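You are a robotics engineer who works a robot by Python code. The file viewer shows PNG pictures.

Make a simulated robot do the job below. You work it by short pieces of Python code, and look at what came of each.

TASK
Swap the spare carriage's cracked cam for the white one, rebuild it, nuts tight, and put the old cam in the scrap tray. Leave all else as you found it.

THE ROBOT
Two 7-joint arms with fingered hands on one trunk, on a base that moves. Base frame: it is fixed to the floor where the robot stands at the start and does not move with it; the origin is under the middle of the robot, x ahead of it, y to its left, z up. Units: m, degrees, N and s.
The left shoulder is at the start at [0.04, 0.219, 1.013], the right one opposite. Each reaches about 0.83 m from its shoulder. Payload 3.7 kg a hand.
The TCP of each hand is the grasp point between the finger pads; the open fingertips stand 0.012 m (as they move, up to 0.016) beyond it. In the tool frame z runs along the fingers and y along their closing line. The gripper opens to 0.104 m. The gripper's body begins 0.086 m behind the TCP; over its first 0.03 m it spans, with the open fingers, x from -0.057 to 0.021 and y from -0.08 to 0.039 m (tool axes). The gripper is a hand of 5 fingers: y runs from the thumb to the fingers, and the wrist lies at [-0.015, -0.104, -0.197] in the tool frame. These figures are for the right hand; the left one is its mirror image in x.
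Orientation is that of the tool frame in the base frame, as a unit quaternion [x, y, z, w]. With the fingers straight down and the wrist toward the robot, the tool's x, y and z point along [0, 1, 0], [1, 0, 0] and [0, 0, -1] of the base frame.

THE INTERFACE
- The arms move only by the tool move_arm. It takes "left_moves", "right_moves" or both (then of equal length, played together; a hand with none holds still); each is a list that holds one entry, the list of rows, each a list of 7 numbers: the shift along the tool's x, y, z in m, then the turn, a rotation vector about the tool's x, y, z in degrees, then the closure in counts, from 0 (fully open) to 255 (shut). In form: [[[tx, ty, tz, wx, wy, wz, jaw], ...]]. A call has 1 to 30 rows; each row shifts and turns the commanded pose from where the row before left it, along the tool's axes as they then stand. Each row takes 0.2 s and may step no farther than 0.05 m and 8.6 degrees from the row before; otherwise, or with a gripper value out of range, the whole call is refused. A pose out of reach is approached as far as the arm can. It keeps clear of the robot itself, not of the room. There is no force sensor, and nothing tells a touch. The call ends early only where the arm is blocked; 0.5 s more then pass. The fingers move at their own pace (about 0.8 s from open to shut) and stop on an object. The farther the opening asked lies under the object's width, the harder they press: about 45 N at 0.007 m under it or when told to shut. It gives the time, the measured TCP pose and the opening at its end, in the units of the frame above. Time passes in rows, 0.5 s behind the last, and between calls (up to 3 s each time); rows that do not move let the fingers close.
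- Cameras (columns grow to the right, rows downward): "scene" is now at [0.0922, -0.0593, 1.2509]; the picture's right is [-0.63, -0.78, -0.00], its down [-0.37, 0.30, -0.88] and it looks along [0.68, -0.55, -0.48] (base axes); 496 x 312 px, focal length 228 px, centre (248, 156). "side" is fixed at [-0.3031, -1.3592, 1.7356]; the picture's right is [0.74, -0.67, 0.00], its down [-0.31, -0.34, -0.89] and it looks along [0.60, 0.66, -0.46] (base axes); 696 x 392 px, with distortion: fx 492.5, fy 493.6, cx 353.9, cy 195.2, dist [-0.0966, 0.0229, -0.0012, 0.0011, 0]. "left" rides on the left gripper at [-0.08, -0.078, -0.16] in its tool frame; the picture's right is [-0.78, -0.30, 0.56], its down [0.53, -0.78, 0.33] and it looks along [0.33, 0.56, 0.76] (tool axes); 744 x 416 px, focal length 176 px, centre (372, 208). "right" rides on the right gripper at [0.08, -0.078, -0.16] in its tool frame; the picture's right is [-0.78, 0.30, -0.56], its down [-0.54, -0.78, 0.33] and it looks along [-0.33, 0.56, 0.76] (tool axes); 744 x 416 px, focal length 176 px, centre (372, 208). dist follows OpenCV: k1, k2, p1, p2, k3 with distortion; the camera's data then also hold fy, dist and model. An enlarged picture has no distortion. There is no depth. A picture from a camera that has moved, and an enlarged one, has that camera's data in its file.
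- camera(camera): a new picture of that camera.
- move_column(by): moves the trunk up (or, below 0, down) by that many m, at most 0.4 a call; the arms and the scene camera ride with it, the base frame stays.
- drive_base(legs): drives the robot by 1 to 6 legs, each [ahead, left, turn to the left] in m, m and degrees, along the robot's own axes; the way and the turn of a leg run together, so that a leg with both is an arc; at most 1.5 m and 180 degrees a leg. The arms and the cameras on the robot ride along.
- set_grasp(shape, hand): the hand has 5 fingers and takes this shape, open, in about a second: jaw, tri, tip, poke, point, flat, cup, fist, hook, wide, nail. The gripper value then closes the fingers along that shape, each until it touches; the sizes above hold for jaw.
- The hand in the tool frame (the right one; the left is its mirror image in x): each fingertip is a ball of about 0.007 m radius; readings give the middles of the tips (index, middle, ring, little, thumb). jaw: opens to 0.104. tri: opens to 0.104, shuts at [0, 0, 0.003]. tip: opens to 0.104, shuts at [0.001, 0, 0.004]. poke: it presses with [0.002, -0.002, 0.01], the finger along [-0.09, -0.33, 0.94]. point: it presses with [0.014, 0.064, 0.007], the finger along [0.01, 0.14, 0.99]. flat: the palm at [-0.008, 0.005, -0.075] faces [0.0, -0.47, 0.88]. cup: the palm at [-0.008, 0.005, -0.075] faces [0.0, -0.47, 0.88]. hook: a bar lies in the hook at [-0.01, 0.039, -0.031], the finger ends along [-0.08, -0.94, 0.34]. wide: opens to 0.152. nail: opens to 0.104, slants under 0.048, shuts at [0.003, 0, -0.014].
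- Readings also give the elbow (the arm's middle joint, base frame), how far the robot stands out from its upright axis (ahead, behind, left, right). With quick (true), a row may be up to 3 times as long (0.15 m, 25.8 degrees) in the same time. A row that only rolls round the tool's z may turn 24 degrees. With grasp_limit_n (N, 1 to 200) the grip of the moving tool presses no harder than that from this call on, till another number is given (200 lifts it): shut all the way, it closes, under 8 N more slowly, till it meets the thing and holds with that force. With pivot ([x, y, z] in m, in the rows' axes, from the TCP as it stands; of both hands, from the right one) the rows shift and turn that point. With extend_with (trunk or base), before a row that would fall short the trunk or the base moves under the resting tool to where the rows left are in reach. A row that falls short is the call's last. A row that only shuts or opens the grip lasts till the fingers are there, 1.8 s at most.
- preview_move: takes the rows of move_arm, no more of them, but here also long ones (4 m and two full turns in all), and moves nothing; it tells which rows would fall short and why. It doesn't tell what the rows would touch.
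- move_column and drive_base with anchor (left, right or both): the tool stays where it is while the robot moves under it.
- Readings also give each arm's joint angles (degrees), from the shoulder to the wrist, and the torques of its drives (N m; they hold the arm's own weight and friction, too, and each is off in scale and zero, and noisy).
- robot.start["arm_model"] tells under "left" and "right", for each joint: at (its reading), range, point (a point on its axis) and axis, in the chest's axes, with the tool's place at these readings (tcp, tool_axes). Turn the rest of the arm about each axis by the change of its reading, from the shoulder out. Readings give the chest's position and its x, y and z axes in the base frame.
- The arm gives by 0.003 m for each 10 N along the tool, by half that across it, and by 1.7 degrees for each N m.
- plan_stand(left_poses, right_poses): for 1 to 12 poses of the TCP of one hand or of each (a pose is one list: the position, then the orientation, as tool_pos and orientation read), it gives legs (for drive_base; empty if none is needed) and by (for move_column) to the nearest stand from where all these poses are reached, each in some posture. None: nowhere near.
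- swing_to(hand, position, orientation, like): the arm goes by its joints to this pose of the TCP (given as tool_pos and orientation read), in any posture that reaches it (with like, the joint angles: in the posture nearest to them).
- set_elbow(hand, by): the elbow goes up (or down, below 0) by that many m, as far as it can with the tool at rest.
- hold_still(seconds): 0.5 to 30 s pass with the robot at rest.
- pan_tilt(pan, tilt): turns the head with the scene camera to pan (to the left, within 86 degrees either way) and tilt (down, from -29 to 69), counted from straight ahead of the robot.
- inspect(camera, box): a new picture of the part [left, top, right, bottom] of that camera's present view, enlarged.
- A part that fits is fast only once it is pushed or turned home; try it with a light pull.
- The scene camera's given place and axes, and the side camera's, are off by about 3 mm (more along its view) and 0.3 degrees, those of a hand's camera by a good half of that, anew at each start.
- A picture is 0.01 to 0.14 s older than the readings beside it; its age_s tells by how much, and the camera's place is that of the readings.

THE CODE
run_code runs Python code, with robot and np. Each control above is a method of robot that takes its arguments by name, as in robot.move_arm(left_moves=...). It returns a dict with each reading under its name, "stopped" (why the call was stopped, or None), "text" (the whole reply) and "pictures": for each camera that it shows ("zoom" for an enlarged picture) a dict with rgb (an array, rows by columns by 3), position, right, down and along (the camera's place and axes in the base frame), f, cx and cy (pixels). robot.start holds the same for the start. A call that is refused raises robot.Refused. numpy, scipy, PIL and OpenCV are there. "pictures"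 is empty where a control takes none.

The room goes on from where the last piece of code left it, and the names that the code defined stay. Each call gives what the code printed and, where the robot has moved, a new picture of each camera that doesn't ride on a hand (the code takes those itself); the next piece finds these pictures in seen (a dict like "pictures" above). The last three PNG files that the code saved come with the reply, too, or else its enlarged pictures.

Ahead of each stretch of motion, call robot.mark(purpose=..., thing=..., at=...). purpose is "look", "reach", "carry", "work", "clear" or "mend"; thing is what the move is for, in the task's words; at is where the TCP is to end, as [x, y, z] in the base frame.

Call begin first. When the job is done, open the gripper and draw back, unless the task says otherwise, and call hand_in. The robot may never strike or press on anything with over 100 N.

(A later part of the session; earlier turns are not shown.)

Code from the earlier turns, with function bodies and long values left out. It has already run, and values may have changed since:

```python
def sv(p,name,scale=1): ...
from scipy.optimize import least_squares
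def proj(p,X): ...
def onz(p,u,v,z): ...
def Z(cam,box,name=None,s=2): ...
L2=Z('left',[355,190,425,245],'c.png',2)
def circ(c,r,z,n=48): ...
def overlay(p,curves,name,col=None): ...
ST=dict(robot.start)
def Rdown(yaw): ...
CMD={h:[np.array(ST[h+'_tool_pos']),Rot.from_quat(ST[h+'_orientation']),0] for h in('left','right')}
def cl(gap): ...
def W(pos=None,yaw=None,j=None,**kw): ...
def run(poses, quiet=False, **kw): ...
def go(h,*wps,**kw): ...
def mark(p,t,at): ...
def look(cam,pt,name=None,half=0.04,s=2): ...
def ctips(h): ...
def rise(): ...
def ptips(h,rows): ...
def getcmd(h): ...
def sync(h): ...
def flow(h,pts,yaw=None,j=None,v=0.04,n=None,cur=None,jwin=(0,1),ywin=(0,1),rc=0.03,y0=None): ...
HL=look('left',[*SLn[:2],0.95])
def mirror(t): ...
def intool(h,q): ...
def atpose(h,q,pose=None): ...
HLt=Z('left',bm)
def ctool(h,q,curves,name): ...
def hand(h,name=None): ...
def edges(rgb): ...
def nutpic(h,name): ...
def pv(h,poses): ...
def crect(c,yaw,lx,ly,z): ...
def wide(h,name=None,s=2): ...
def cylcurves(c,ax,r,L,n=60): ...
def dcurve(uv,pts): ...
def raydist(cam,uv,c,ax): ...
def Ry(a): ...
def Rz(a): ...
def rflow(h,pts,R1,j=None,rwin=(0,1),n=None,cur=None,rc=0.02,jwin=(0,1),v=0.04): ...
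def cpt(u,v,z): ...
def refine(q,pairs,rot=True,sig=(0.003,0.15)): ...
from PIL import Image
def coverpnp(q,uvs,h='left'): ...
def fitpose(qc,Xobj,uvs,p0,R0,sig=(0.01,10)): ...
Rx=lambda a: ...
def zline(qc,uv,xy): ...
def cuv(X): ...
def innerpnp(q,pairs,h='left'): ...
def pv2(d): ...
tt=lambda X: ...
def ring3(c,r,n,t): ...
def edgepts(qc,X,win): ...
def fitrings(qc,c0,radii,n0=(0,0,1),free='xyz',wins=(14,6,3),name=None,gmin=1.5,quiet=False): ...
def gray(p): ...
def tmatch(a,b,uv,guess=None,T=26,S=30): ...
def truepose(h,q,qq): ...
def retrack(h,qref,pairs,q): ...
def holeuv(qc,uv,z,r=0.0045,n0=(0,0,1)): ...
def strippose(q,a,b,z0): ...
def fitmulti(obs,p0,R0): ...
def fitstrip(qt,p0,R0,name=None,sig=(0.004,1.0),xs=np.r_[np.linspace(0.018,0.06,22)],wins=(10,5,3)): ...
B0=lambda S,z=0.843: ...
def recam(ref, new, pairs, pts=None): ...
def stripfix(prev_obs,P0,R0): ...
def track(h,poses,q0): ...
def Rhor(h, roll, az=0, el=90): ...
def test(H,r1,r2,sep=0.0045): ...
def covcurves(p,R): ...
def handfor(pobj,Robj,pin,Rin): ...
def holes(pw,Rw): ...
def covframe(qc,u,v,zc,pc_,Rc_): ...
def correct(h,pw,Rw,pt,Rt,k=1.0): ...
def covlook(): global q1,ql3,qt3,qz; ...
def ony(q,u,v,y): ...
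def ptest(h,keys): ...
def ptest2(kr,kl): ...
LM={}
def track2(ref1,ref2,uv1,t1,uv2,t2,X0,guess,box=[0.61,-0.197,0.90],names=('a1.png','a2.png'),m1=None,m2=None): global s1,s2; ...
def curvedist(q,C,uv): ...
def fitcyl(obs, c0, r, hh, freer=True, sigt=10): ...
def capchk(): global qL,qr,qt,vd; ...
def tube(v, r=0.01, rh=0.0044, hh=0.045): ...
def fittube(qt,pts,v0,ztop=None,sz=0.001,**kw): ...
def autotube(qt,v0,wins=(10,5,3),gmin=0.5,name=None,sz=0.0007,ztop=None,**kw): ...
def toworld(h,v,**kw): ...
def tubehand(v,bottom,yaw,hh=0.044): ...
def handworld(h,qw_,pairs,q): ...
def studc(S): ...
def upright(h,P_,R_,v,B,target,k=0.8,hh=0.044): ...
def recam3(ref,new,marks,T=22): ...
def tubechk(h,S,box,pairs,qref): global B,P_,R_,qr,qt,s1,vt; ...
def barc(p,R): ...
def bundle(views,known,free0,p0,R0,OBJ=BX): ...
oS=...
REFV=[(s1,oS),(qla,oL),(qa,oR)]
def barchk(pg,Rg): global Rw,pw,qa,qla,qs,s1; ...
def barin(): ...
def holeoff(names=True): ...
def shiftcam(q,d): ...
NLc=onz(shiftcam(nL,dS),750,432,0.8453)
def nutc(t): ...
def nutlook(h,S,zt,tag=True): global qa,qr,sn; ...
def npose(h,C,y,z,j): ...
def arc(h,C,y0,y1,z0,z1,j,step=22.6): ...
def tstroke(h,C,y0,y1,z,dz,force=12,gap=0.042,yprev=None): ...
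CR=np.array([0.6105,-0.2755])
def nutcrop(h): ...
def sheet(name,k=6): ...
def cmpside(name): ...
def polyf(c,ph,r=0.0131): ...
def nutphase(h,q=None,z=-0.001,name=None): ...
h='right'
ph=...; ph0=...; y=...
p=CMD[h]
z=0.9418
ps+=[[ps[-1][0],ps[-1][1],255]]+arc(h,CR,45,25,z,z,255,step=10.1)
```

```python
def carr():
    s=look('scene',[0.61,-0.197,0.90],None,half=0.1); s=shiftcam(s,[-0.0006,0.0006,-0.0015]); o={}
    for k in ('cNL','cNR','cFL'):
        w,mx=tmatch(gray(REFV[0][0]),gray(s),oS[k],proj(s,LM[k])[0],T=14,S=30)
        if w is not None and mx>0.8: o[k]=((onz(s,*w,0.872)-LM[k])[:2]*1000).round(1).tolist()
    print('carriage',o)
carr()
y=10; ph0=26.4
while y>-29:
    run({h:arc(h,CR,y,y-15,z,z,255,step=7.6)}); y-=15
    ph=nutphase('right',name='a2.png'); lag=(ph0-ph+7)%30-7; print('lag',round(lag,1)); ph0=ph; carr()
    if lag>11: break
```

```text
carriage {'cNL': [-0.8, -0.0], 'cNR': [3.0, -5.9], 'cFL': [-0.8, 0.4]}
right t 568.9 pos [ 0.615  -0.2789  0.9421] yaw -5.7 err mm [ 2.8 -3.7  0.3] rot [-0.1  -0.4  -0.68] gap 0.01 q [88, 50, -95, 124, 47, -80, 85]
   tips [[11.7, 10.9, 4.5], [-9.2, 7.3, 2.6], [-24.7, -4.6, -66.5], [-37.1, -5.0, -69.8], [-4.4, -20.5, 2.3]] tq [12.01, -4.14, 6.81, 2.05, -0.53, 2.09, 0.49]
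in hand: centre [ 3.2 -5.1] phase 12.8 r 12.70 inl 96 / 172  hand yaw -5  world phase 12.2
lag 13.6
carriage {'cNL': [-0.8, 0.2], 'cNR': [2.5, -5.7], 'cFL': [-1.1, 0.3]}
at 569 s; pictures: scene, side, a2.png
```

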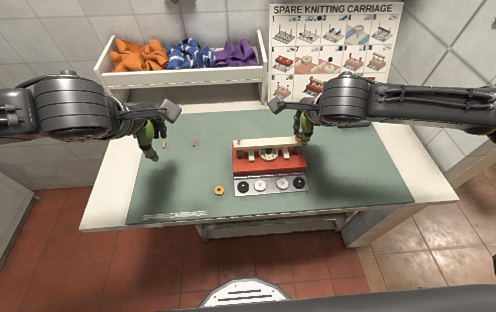

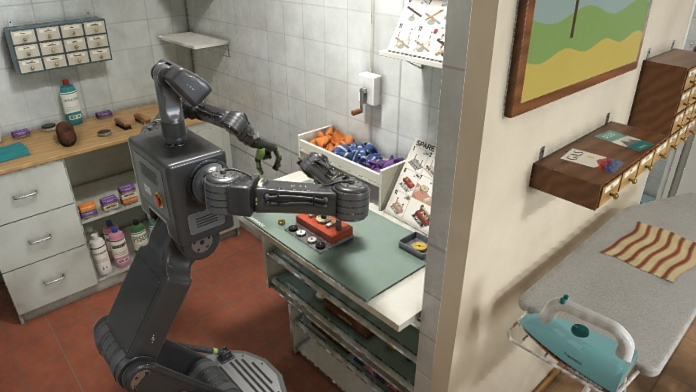

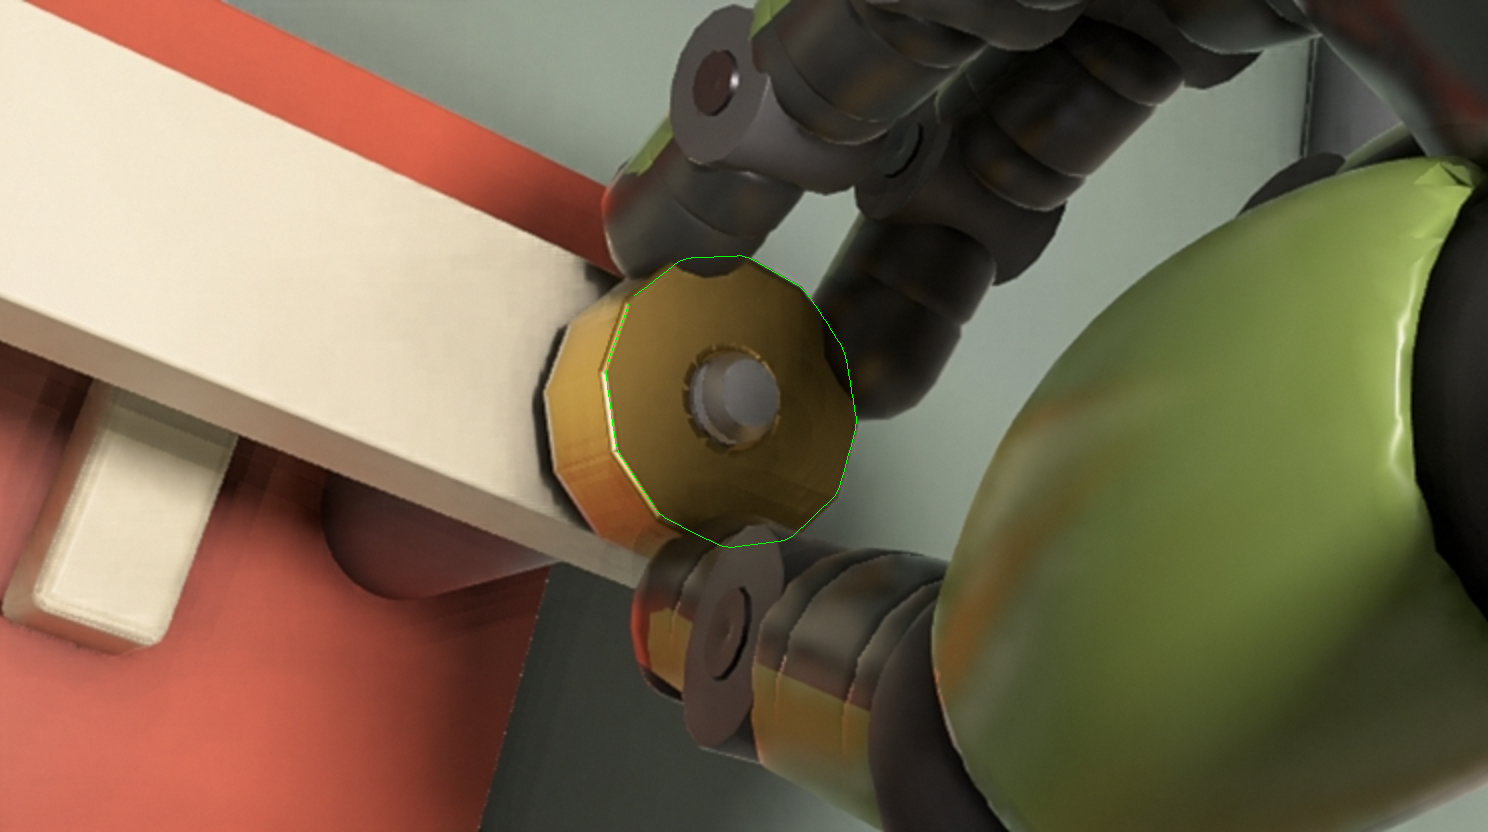

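```python
mark('clear','right nut',[0.612,-0.275,0.942])
go('right',W(j=cl(0.044),n=1))
nutphase('right',name='a1.png')
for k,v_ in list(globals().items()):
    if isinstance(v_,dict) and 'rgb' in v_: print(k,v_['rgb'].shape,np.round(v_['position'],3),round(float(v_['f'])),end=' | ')
import glob,os
fs=sorted(glob.glob('*.png')); print(len(fs),fs[:20]); print(os.getcwd())
```

```text
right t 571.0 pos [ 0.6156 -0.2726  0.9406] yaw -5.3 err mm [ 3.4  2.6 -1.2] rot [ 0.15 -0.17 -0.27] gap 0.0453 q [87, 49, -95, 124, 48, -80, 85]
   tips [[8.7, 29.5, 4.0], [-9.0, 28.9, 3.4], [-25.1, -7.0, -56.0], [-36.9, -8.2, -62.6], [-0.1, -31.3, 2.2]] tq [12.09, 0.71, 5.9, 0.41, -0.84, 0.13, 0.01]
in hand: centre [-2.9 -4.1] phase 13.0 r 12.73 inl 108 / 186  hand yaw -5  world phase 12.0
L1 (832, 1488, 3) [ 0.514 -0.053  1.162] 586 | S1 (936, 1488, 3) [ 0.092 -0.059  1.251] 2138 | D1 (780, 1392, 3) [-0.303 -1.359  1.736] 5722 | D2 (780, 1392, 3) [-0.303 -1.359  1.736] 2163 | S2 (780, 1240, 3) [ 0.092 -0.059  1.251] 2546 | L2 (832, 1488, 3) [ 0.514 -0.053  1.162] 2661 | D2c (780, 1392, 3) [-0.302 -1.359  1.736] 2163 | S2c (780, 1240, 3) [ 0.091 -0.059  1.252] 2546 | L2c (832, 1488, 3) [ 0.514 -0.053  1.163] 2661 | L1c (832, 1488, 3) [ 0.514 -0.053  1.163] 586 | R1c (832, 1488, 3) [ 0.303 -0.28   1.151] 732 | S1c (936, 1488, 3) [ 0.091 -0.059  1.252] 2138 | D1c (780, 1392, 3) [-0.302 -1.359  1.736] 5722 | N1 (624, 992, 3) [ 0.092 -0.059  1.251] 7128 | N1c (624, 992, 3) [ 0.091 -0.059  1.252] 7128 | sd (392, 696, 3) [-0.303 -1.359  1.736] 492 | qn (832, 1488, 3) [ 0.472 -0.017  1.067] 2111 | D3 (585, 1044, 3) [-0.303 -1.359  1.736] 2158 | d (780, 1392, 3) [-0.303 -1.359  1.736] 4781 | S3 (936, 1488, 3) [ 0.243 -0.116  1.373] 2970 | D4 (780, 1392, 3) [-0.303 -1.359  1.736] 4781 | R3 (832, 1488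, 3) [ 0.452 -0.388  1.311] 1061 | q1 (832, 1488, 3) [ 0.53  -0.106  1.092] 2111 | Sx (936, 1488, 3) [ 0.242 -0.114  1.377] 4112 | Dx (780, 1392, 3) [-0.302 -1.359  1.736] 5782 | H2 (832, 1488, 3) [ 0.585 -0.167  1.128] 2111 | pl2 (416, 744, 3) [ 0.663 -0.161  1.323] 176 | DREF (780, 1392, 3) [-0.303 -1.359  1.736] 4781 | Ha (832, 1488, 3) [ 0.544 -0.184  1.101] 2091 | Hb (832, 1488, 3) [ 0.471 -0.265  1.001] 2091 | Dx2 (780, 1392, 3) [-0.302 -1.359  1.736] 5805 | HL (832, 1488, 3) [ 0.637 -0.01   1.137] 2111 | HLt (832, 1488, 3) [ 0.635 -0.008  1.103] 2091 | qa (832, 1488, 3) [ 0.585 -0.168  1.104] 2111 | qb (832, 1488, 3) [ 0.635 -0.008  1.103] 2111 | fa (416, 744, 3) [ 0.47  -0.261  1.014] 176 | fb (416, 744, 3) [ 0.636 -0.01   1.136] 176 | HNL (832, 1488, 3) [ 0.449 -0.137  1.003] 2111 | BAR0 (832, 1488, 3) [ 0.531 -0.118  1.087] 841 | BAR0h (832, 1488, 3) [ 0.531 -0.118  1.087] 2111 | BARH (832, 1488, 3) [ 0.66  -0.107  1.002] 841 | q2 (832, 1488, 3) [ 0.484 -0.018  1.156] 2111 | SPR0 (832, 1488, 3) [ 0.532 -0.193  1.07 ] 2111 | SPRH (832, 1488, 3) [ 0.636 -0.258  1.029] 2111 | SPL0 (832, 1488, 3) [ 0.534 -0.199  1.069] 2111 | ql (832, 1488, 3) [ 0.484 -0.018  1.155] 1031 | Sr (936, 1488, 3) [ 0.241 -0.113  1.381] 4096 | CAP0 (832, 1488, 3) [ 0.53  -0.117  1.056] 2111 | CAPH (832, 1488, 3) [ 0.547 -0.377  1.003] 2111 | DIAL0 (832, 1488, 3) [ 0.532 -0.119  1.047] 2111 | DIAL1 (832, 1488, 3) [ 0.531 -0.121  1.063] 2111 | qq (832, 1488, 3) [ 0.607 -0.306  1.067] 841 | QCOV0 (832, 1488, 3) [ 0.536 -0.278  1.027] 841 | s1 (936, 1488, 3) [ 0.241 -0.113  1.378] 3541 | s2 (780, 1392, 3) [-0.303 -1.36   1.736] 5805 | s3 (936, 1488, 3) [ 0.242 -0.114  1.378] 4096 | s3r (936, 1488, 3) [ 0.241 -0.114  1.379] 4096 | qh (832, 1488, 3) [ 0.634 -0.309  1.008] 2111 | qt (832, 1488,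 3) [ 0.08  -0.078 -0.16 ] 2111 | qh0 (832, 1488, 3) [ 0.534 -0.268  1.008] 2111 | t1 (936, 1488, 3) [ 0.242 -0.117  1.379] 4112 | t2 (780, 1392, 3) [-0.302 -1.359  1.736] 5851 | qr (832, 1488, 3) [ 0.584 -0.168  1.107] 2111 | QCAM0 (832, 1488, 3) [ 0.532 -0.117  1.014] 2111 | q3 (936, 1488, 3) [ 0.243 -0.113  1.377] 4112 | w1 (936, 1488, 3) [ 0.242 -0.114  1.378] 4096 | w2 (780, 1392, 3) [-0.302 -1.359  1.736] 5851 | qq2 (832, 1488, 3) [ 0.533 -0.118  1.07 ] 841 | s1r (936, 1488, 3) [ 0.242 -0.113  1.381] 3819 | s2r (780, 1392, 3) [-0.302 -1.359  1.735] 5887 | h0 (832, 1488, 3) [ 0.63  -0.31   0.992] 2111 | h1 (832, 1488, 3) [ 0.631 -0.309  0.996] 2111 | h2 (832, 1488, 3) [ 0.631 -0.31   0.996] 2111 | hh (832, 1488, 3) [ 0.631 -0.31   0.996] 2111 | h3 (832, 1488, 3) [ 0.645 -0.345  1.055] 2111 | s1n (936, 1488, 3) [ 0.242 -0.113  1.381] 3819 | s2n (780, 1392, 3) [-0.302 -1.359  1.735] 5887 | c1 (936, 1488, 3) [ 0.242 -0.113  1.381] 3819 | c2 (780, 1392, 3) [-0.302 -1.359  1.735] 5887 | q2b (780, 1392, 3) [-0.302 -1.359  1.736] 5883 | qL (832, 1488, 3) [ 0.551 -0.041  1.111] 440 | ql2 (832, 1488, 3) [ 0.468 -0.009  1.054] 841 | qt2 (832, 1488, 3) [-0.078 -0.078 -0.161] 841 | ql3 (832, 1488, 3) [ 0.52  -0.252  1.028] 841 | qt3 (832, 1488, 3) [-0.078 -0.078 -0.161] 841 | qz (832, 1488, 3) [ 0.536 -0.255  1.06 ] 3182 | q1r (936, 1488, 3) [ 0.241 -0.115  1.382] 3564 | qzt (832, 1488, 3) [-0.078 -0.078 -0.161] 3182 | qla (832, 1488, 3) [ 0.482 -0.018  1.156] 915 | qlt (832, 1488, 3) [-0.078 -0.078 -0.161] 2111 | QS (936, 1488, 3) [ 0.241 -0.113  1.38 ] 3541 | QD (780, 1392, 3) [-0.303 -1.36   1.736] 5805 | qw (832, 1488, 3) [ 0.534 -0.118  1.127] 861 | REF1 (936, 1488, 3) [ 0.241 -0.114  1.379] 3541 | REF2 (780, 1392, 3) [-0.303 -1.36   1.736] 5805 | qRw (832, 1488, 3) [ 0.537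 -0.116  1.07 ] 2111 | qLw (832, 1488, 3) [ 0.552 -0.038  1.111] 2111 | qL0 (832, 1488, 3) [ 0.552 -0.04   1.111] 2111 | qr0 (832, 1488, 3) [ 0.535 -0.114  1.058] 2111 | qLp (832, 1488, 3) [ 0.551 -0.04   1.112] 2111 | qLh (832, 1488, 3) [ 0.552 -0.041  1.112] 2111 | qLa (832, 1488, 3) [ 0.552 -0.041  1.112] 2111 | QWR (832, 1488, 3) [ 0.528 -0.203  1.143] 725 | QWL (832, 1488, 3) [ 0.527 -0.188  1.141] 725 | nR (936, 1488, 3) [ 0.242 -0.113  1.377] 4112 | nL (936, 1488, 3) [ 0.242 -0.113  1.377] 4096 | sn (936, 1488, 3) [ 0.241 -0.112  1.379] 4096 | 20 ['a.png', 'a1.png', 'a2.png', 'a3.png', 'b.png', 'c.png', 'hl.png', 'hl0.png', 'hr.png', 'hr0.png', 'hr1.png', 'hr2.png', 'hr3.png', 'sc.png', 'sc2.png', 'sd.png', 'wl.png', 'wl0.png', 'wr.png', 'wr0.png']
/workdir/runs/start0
at 571 s; pictures: scene, side, a1.png
```

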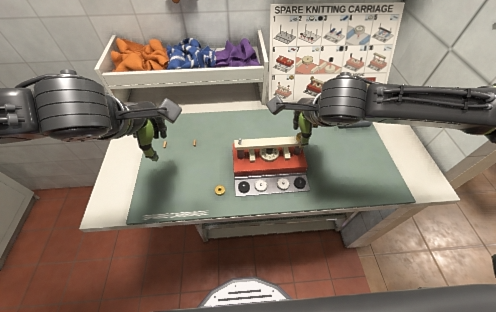

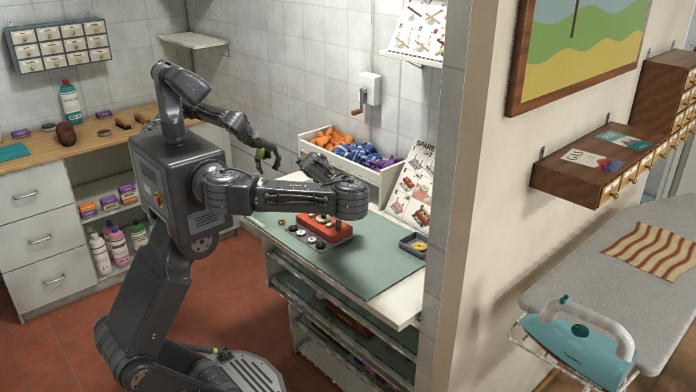

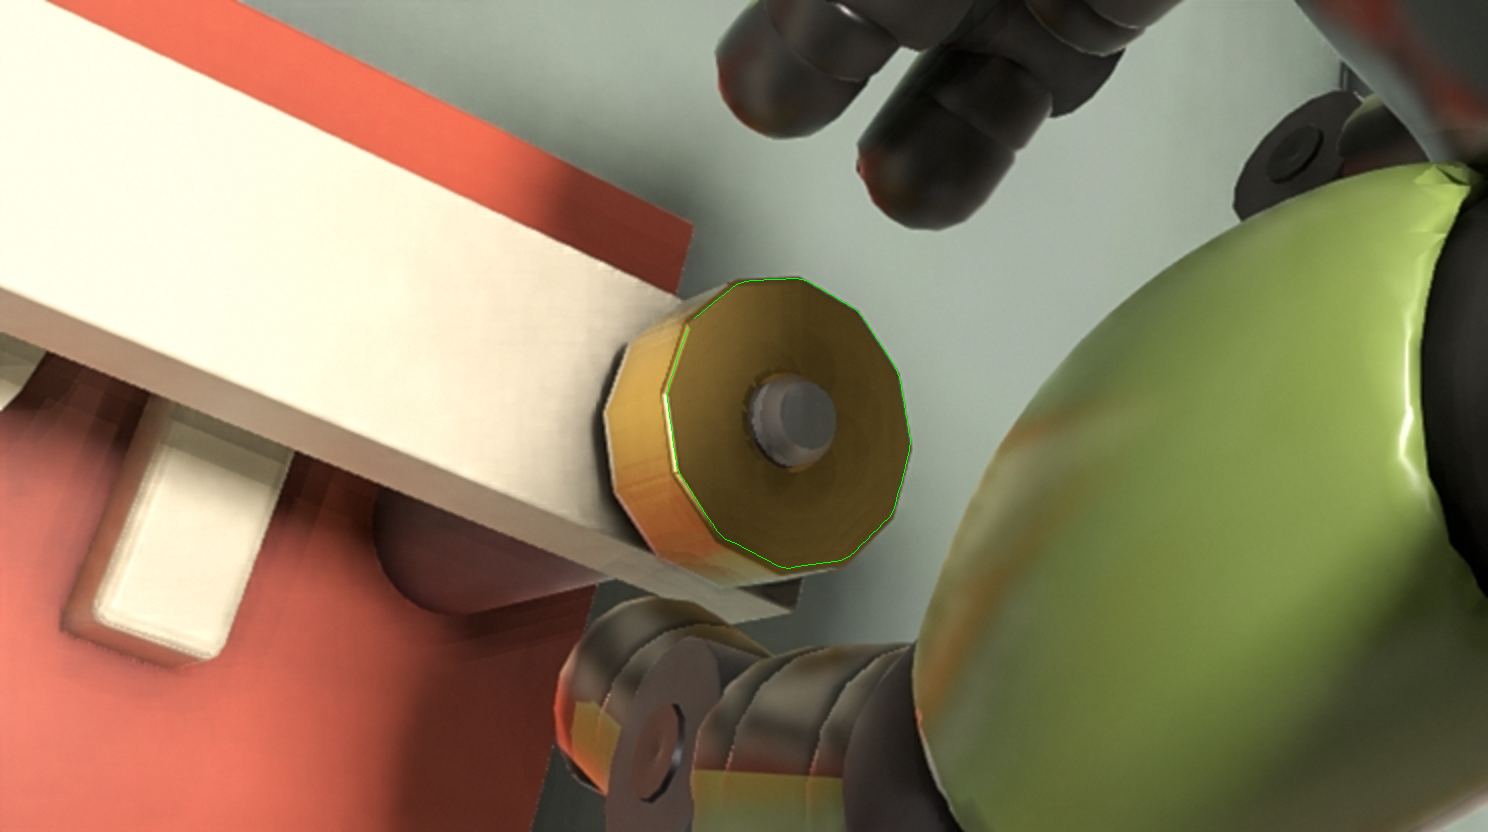

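```python
QNR=hand('right')
sv(HLt,'a1.png'); sv(HL,'a2.png'); sv(L2,'a3.png')
```

```text
at 571 s; pictures: a1.png, a2.png, a3.png
```

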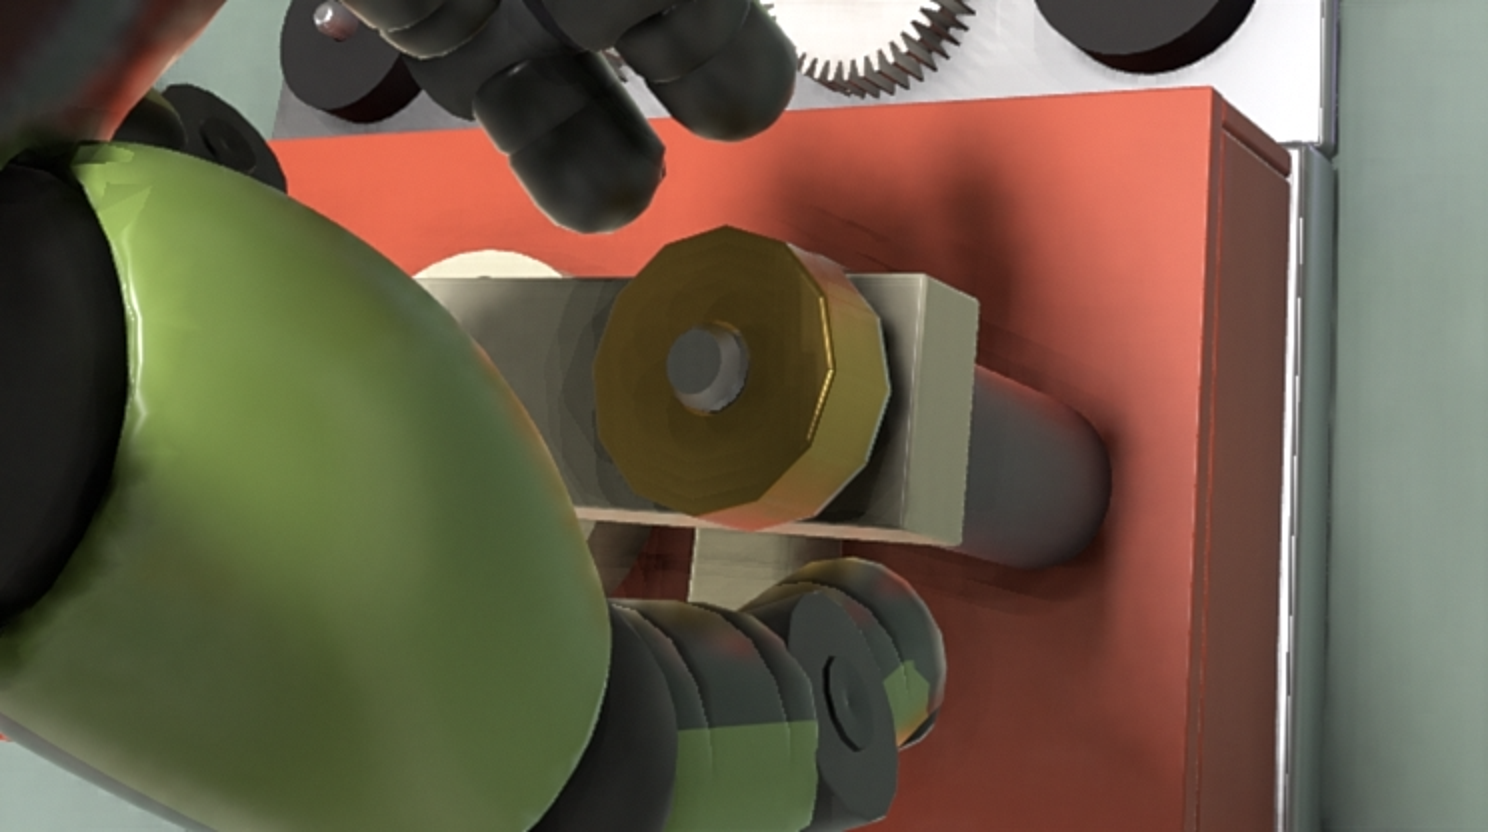

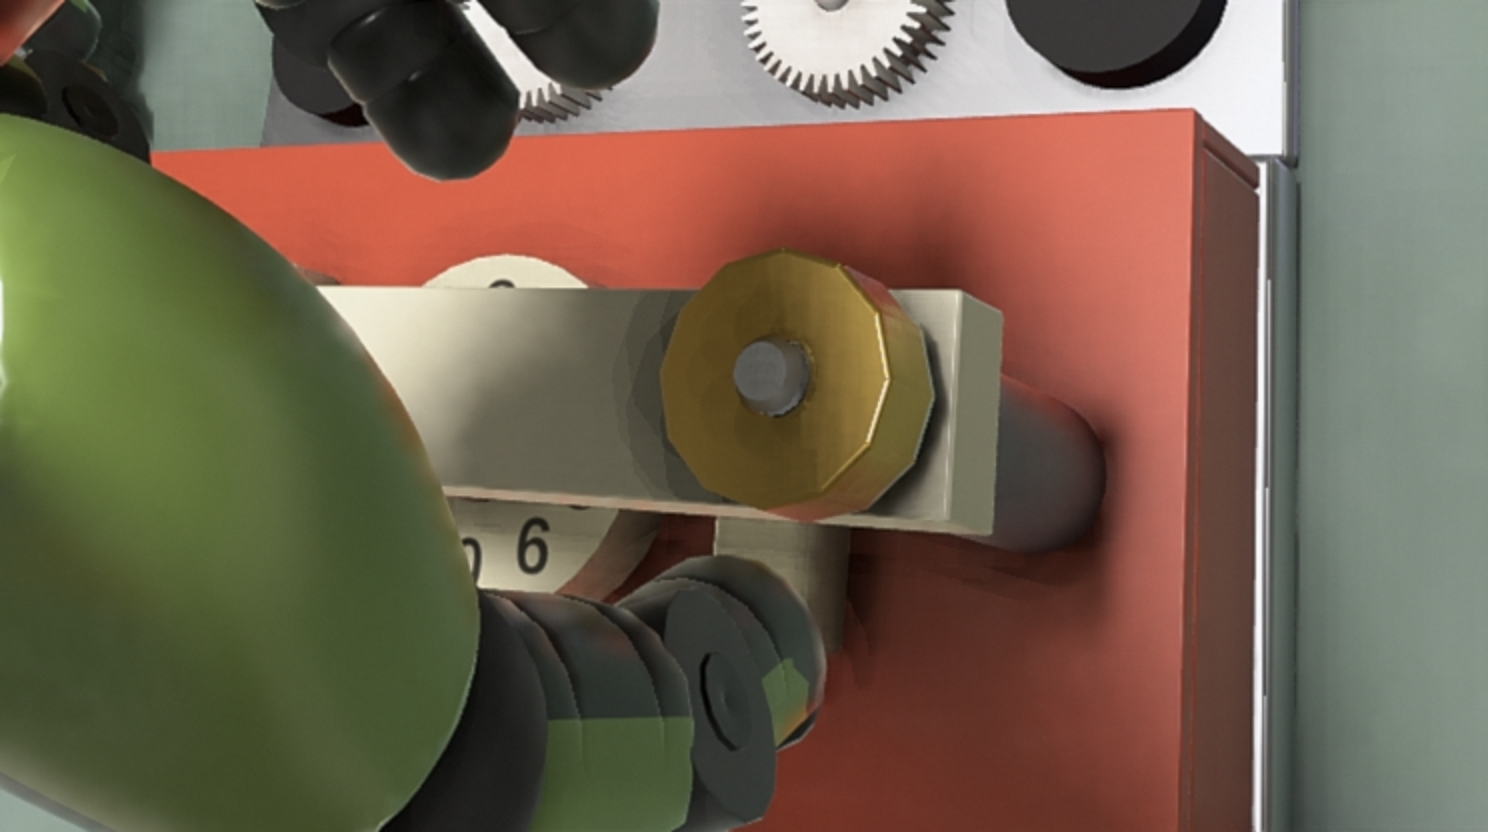

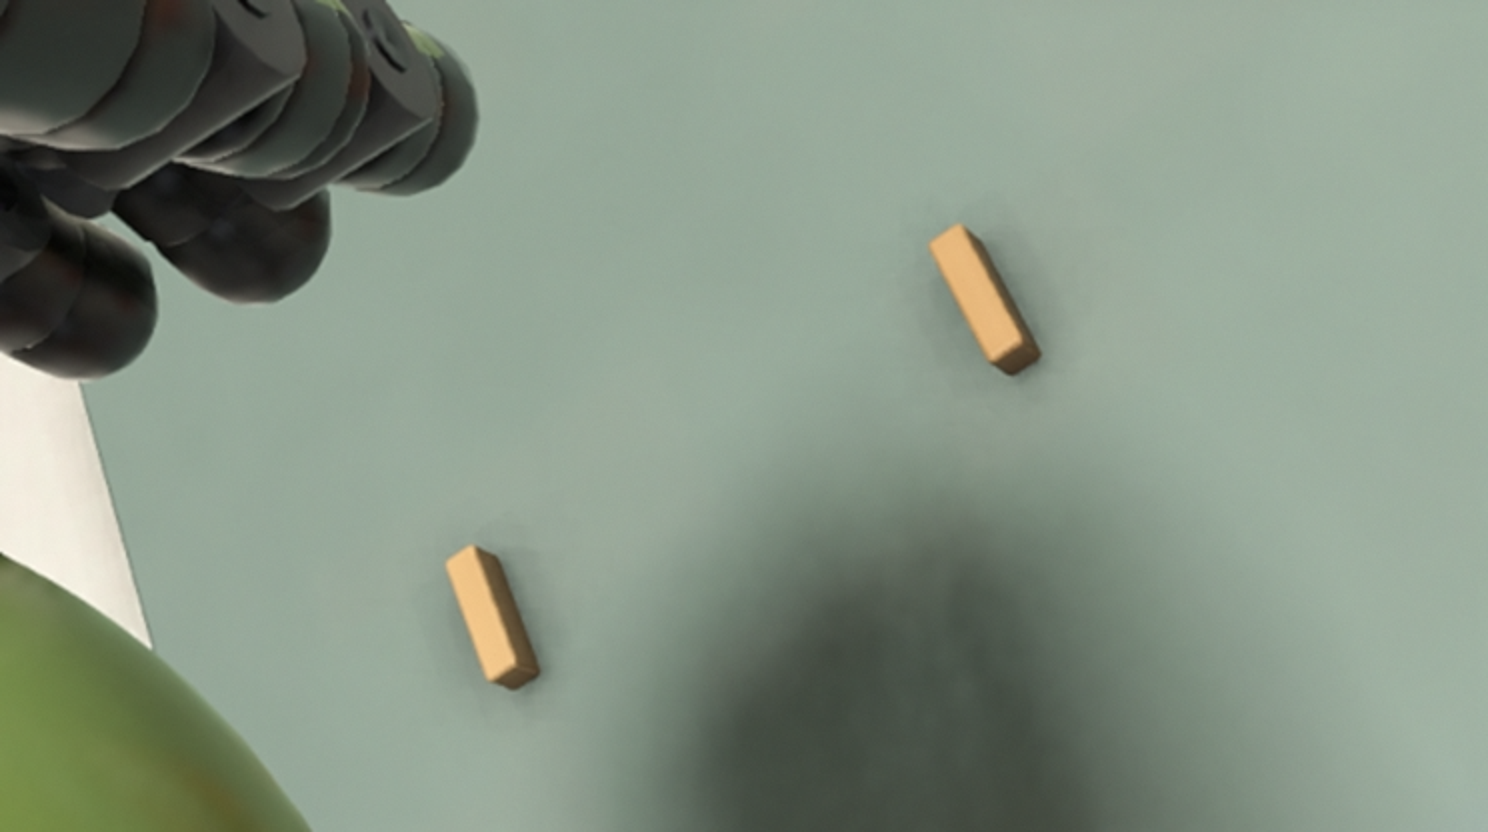

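```python
def protr(h,q,z=-0.001,c0=(0,-0.002),name=None):
    qt=intool(h,q)
    v0=fitrings(qt,np.array([c0[0],c0[1],z]),[0.0128],free='xy',wins=(25,12,6),gmin=0.8,quiet=True)
    t=np.linspace(0,2*np.pi,240,endpoint=False)
    e,nr,w=edgepts(qt,ring3(v0[:3],0.0128,np.array([0,0,1.]),t),7)
    P=np.array([onz(qt,u,v,z) for u,v in e[w>1.0]])
    best=None
    for ph in range(0,30,5):
        def f(u):
            d=P[:,:2]-u[:2]*1e-3; a=np.degrees(np.arctan2(d[:,1],d[:,0])); b=(a-u[2])%30-15
            return (np.linalg.norm(d,axis=1)*np.cos(np.radians(b))*1e3-u[3])/0.06
        s=least_squares(f,[v0[0]*1e3,v0[1]*1e3,ph,12.5],loss='cauchy')
        if best is None or s.cost<best.cost: best=s
    u=best.x; c=np.array([u[0]*1e-3,u[1]*1e-3,z])
    vs=fitrings(qt,c+[0,0,-0.0028],[0.0029],free='xyr',wins=(5,3,2),gmin=0.5,quiet=True)
    # height along the axis that best explains the stud top's image position
    uv=proj(qt,vs[:3])[0]; hs=np.linspace(0,0.005,501); er=[np.linalg.norm(proj(qt,c-[0,0,a])[0]-uv) for a in hs]
    print('nut',u.round(2),'stud r %.2f'%((0.0029+vs[5])*1e3),'protrusion %.2f'%(hs[np.argmin(er)]*1e3),'res',round(min(er),2),'uv',uv.round(1),proj(qt,c)[0].round(1))
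    if name:
        overlay(qt,[polyf(c,u[2],u[3]*1e-3/np.cos(np.radians(15))),circ(vs,0.0029+vs[5],vs[2])],name)
        cc=proj(qt,c)[0]; Image.open(name).crop((int(cc[0]-200),int(cc[1]-170),int(cc[0]+200),int(cc[1]+170))).resize((1200,1020),Image.BICUBIC).save(name)
protr('left',HLt,c0=(-0.001,0),name='a1.png'); protr('right',QNR,c0=(-0.003,-0.004),name='a2.png')
```

```text
nut [ 0.25 -0.78 26.77 12.96] stud r 2.88 protrusion 2.42 res 1.42 uv [720.4 355.8] [735.2 359.6]
nut [-2.9  -4.07 12.95 12.74] stud r 2.99 protrusion 2.44 res 0.71 uv [808.6 415.5] [793.3 419.5]
at 571 s; pictures: a1.png, a2.png
```

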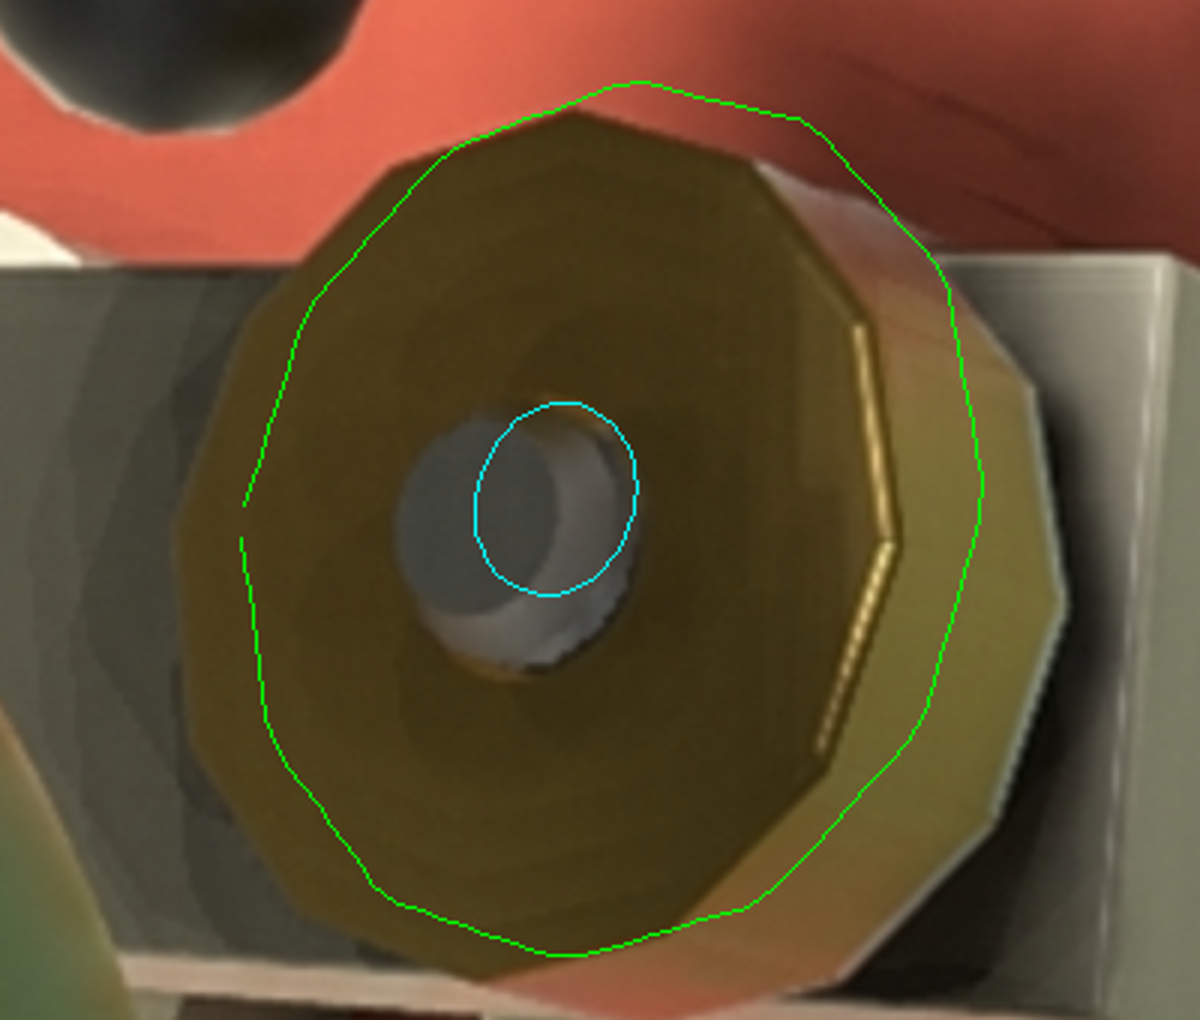

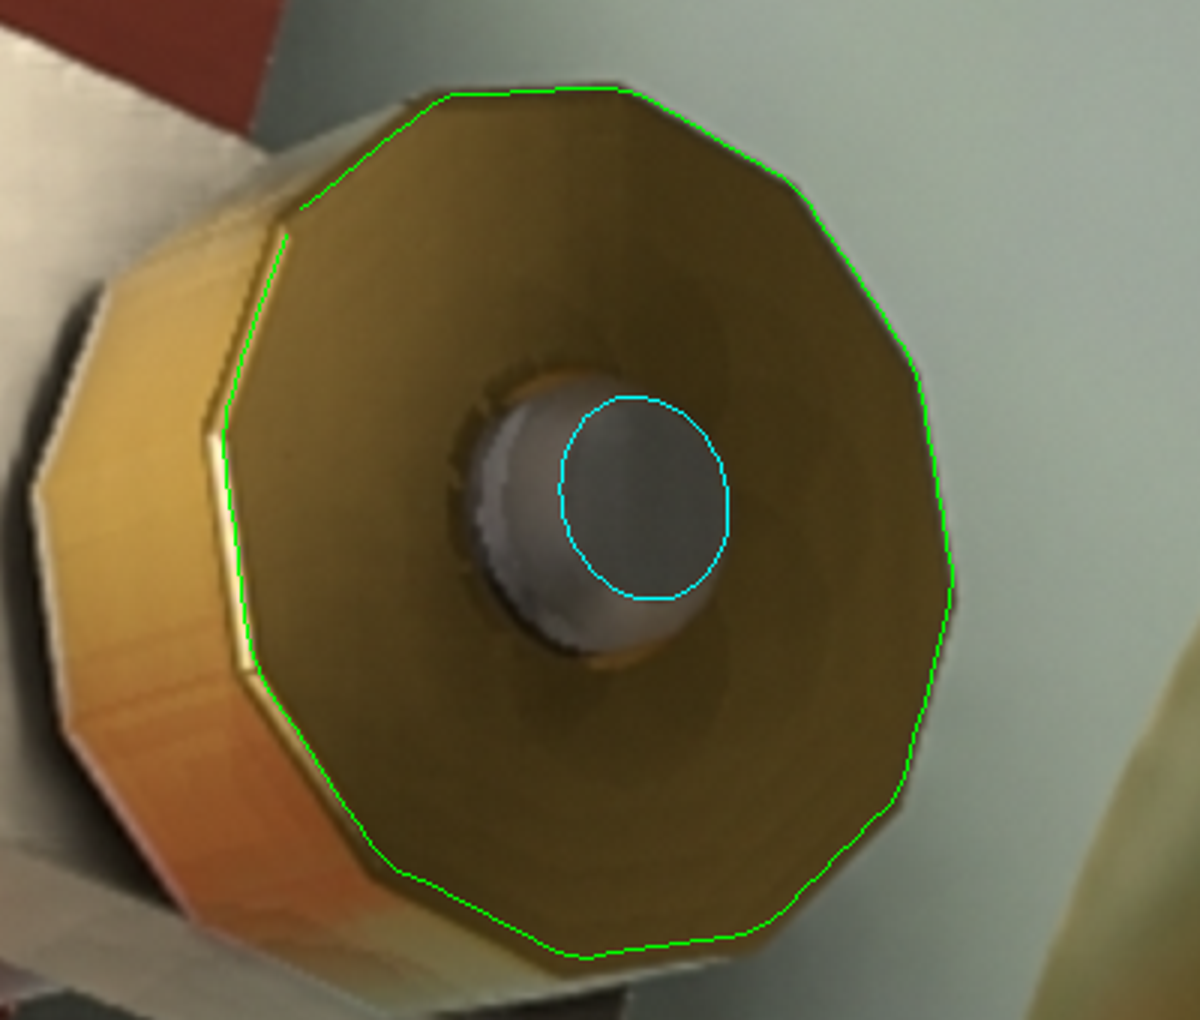

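```python
qt=intool('left',HLt); c=onz(qt,713,371,-0.001); print(c)
protr('left',HLt,c0=c[:2],name='a1.png')
```

```text
[ 0.00277384 -0.000613   -0.001     ]
nut [ 3.07 -0.14 -0.79 12.98] stud r 2.96 protrusion 2.61 res 0.9 uv [693.6 361.7] [708.9 368. ]
at 571 s; pictures: a1.png
```

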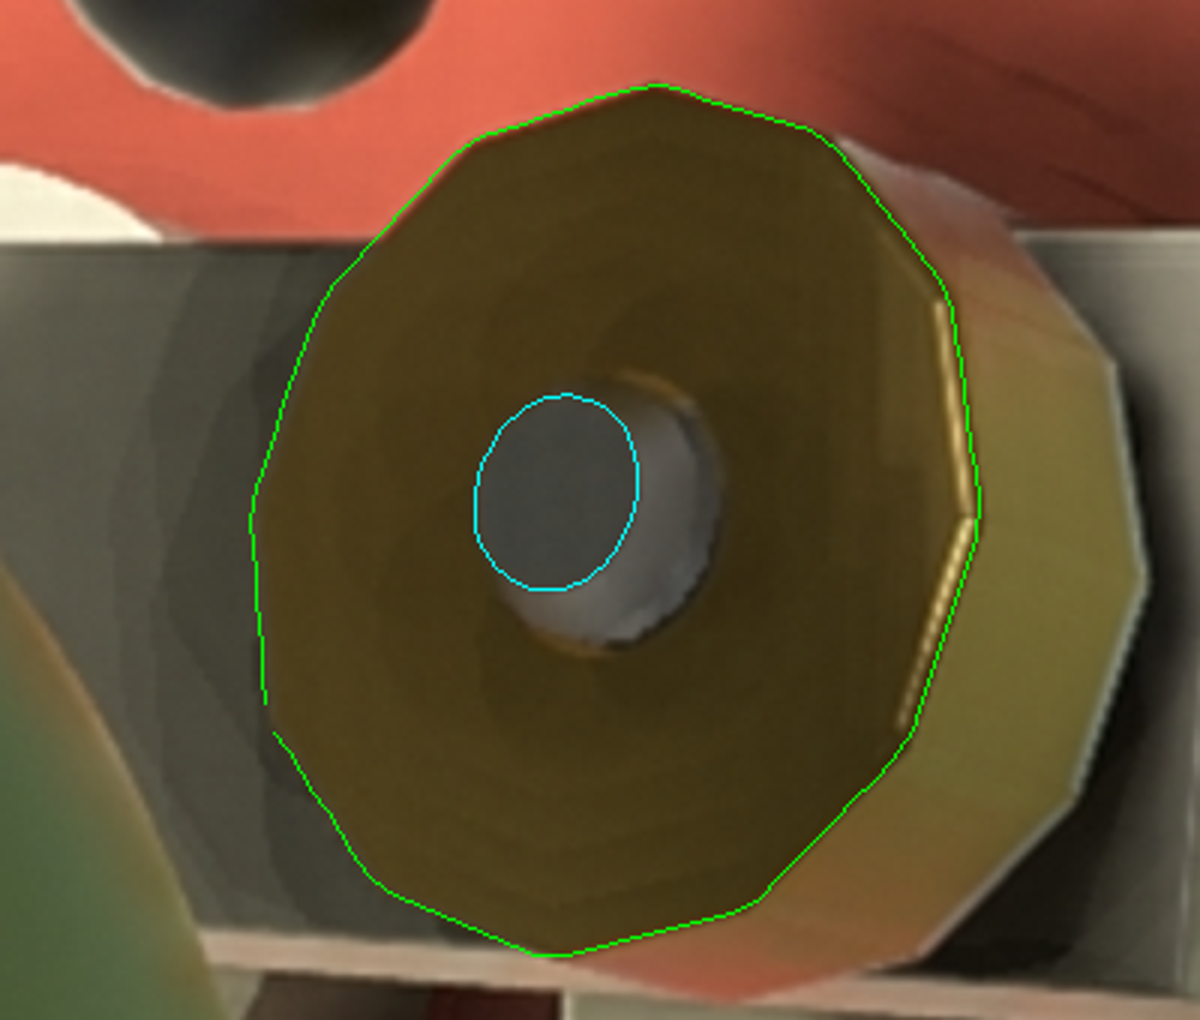

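```python
def protr2(h,q,c0,z=-0.001,r=12.93):
    qt=intool(h,q); t=np.linspace(0,2*np.pi,360,endpoint=False); c=np.array([c0[0],c0[1],z])
    X=ring3(c,0.0131,np.array([0,0,1.]),t); dirv=(c-qt['position'])[:2]; dirv/=np.linalg.norm(dirv)
    far=((X-c)[:,:2]@dirv)/0.0131>0.05
    e,nr,w=edgepts(qt,X,8); P=np.array([onz(qt,u,v,z) for u,v in e[(w>1.0)&far]]); best=None
    for ph in range(0,30,5):
        def f(u):
            d=P[:,:2]-u[:2]*1e-3; a=np.degrees(np.arctan2(d[:,1],d[:,0])); b=(a-u[2])%30-15
            return (np.linalg.norm(d,axis=1)*np.cos(np.radians(b))*1e3-r)/0.06
        s=least_squares(f,[c[0]*1e3,c[1]*1e3,ph],loss='cauchy')
        if best is None or s.cost<best.cost: best=s
    u=best.x; c=np.array([u[0]*1e-3,u[1]*1e-3,z])
    vs=fitrings(qt,c+[0,0,-0.0027],[0.00297],free='xy',wins=(5,3,2),gmin=0.5,quiet=True)
    uv=proj(qt,vs[:3])[0]; hs=np.linspace(-0.003,0.005,801); er=[np.linalg.norm(proj(qt,c-[0,0,a])[0]-uv) for a in hs]
    print('nut',u.round(2),'inl',int((np.abs(best.fun)<1.5).sum()),'/',len(P),'protrusion %.2f'%(hs[np.argmin(er)]*1e3),'res',round(min(er),2))
for r_ in (12.85,12.93,13.0):
    protr2('left',HLt,(0.003,-0.0002),r=r_); protr2('right',QNR,(-0.0028,-0.0042),r=r_)
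```

```text
nut [ 3.17 -0.03 -0.32] inl 102 / 172 protrusion 2.39 res 0.8
nut [-2.9  -4.27 12.87] inl 114 / 174 protrusion 2.62 res 1.05
nut [ 3.1  -0.11 29.55] inl 122 / 172 protrusion 2.54 res 0.91
nut [-2.82 -4.31 12.91] inl 147 / 174 protrusion 2.74 res 0.88
nut [ 3.03 -0.18 29.62] inl 120 / 172 protrusion 2.68 res 0.93
nut [-2.76 -4.36 12.87] inl 161 / 174 protrusion 2.86 res 0.69
at 571 s; pictures: none, as the robot has not moved
```

```python
c=CMD['right'][0].copy()
mark('reach','left nut',[NLc[0],NLc[1],0.8435])
pr_=rflow('right',[[c[0],c[1],1.0],[0.68,-0.39,1.04]],Rdown(0),rwin=(0.3,1),rc=0.02,n=9)
pl_=rflow('left',[[NLc[0]+0.004,NLc[1]+0.02,0.95],[NLc[0]+0.001,NLc[1],0.90],[NLc[0]+0.001,NLc[1],0.868]],Rdown(0),j=cl(0.044),rc=0.03,n=9)
print(len(pr_),len(pl_),pv2({'right':pr_,'left':pl_}))
run({'right':pr_,'left':pl_})
qr=hand('left'); qa=atpose('left',qr)
v=fitrings(qa,NLc,[0.0129,0.0047],free='xy',wins=(30,12,5),name='a1.png')
d=Z('side',[285,195,365,275]); sv(d,'a2.png'); print(ST['right_elbow'])
```

```text
9 9 True
right t 573.9 pos [ 0.6808 -0.3864  1.0391] yaw -0.0 err mm [ 0.8  3.6 -0.9] rot [ 0.32 -0.16  0.  ] gap 0.0453 q [97, 61, -87, 107, 68, -72, 49]
   tips [[8.7, 29.5, 4.0], [-9.0, 28.9, 3.4], [-25.1, -7.0, -56.0], [-36.9, -8.2, -62.6], [0.5, -30.3, 2.9]] tq [12.77, -1.33, 6.64, -0.83, -0.54, 0.38, 0.09]
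left t 573.9 pos [ 0.5269 -0.0592  0.8701] yaw 0.0 err mm [ 0.4 -0.3  2.1] rot [0. 0. 0.] gap 0.0437 q [82, 27, -107, 129, 36, -90, 109]
   tips [[-9.2, 29.0, 4.5], [8.3, 28.6, 4.5], [24.6, -6.5, -55.2], [36.4, -7.8, -61.9], [0.1, -29.8, 2.7]] tq [12.96, -1.08, 5.55, 0.69, -0.78, -0.2, 0.02]
centre mm [525.5 -58.2 845.3] tilt [0. 0.] r 12.9 inl 42 / 166
[0.3585, -0.5963, 1.1981]
at 574 s; pictures: scene, side, a1.png, a2.png
```

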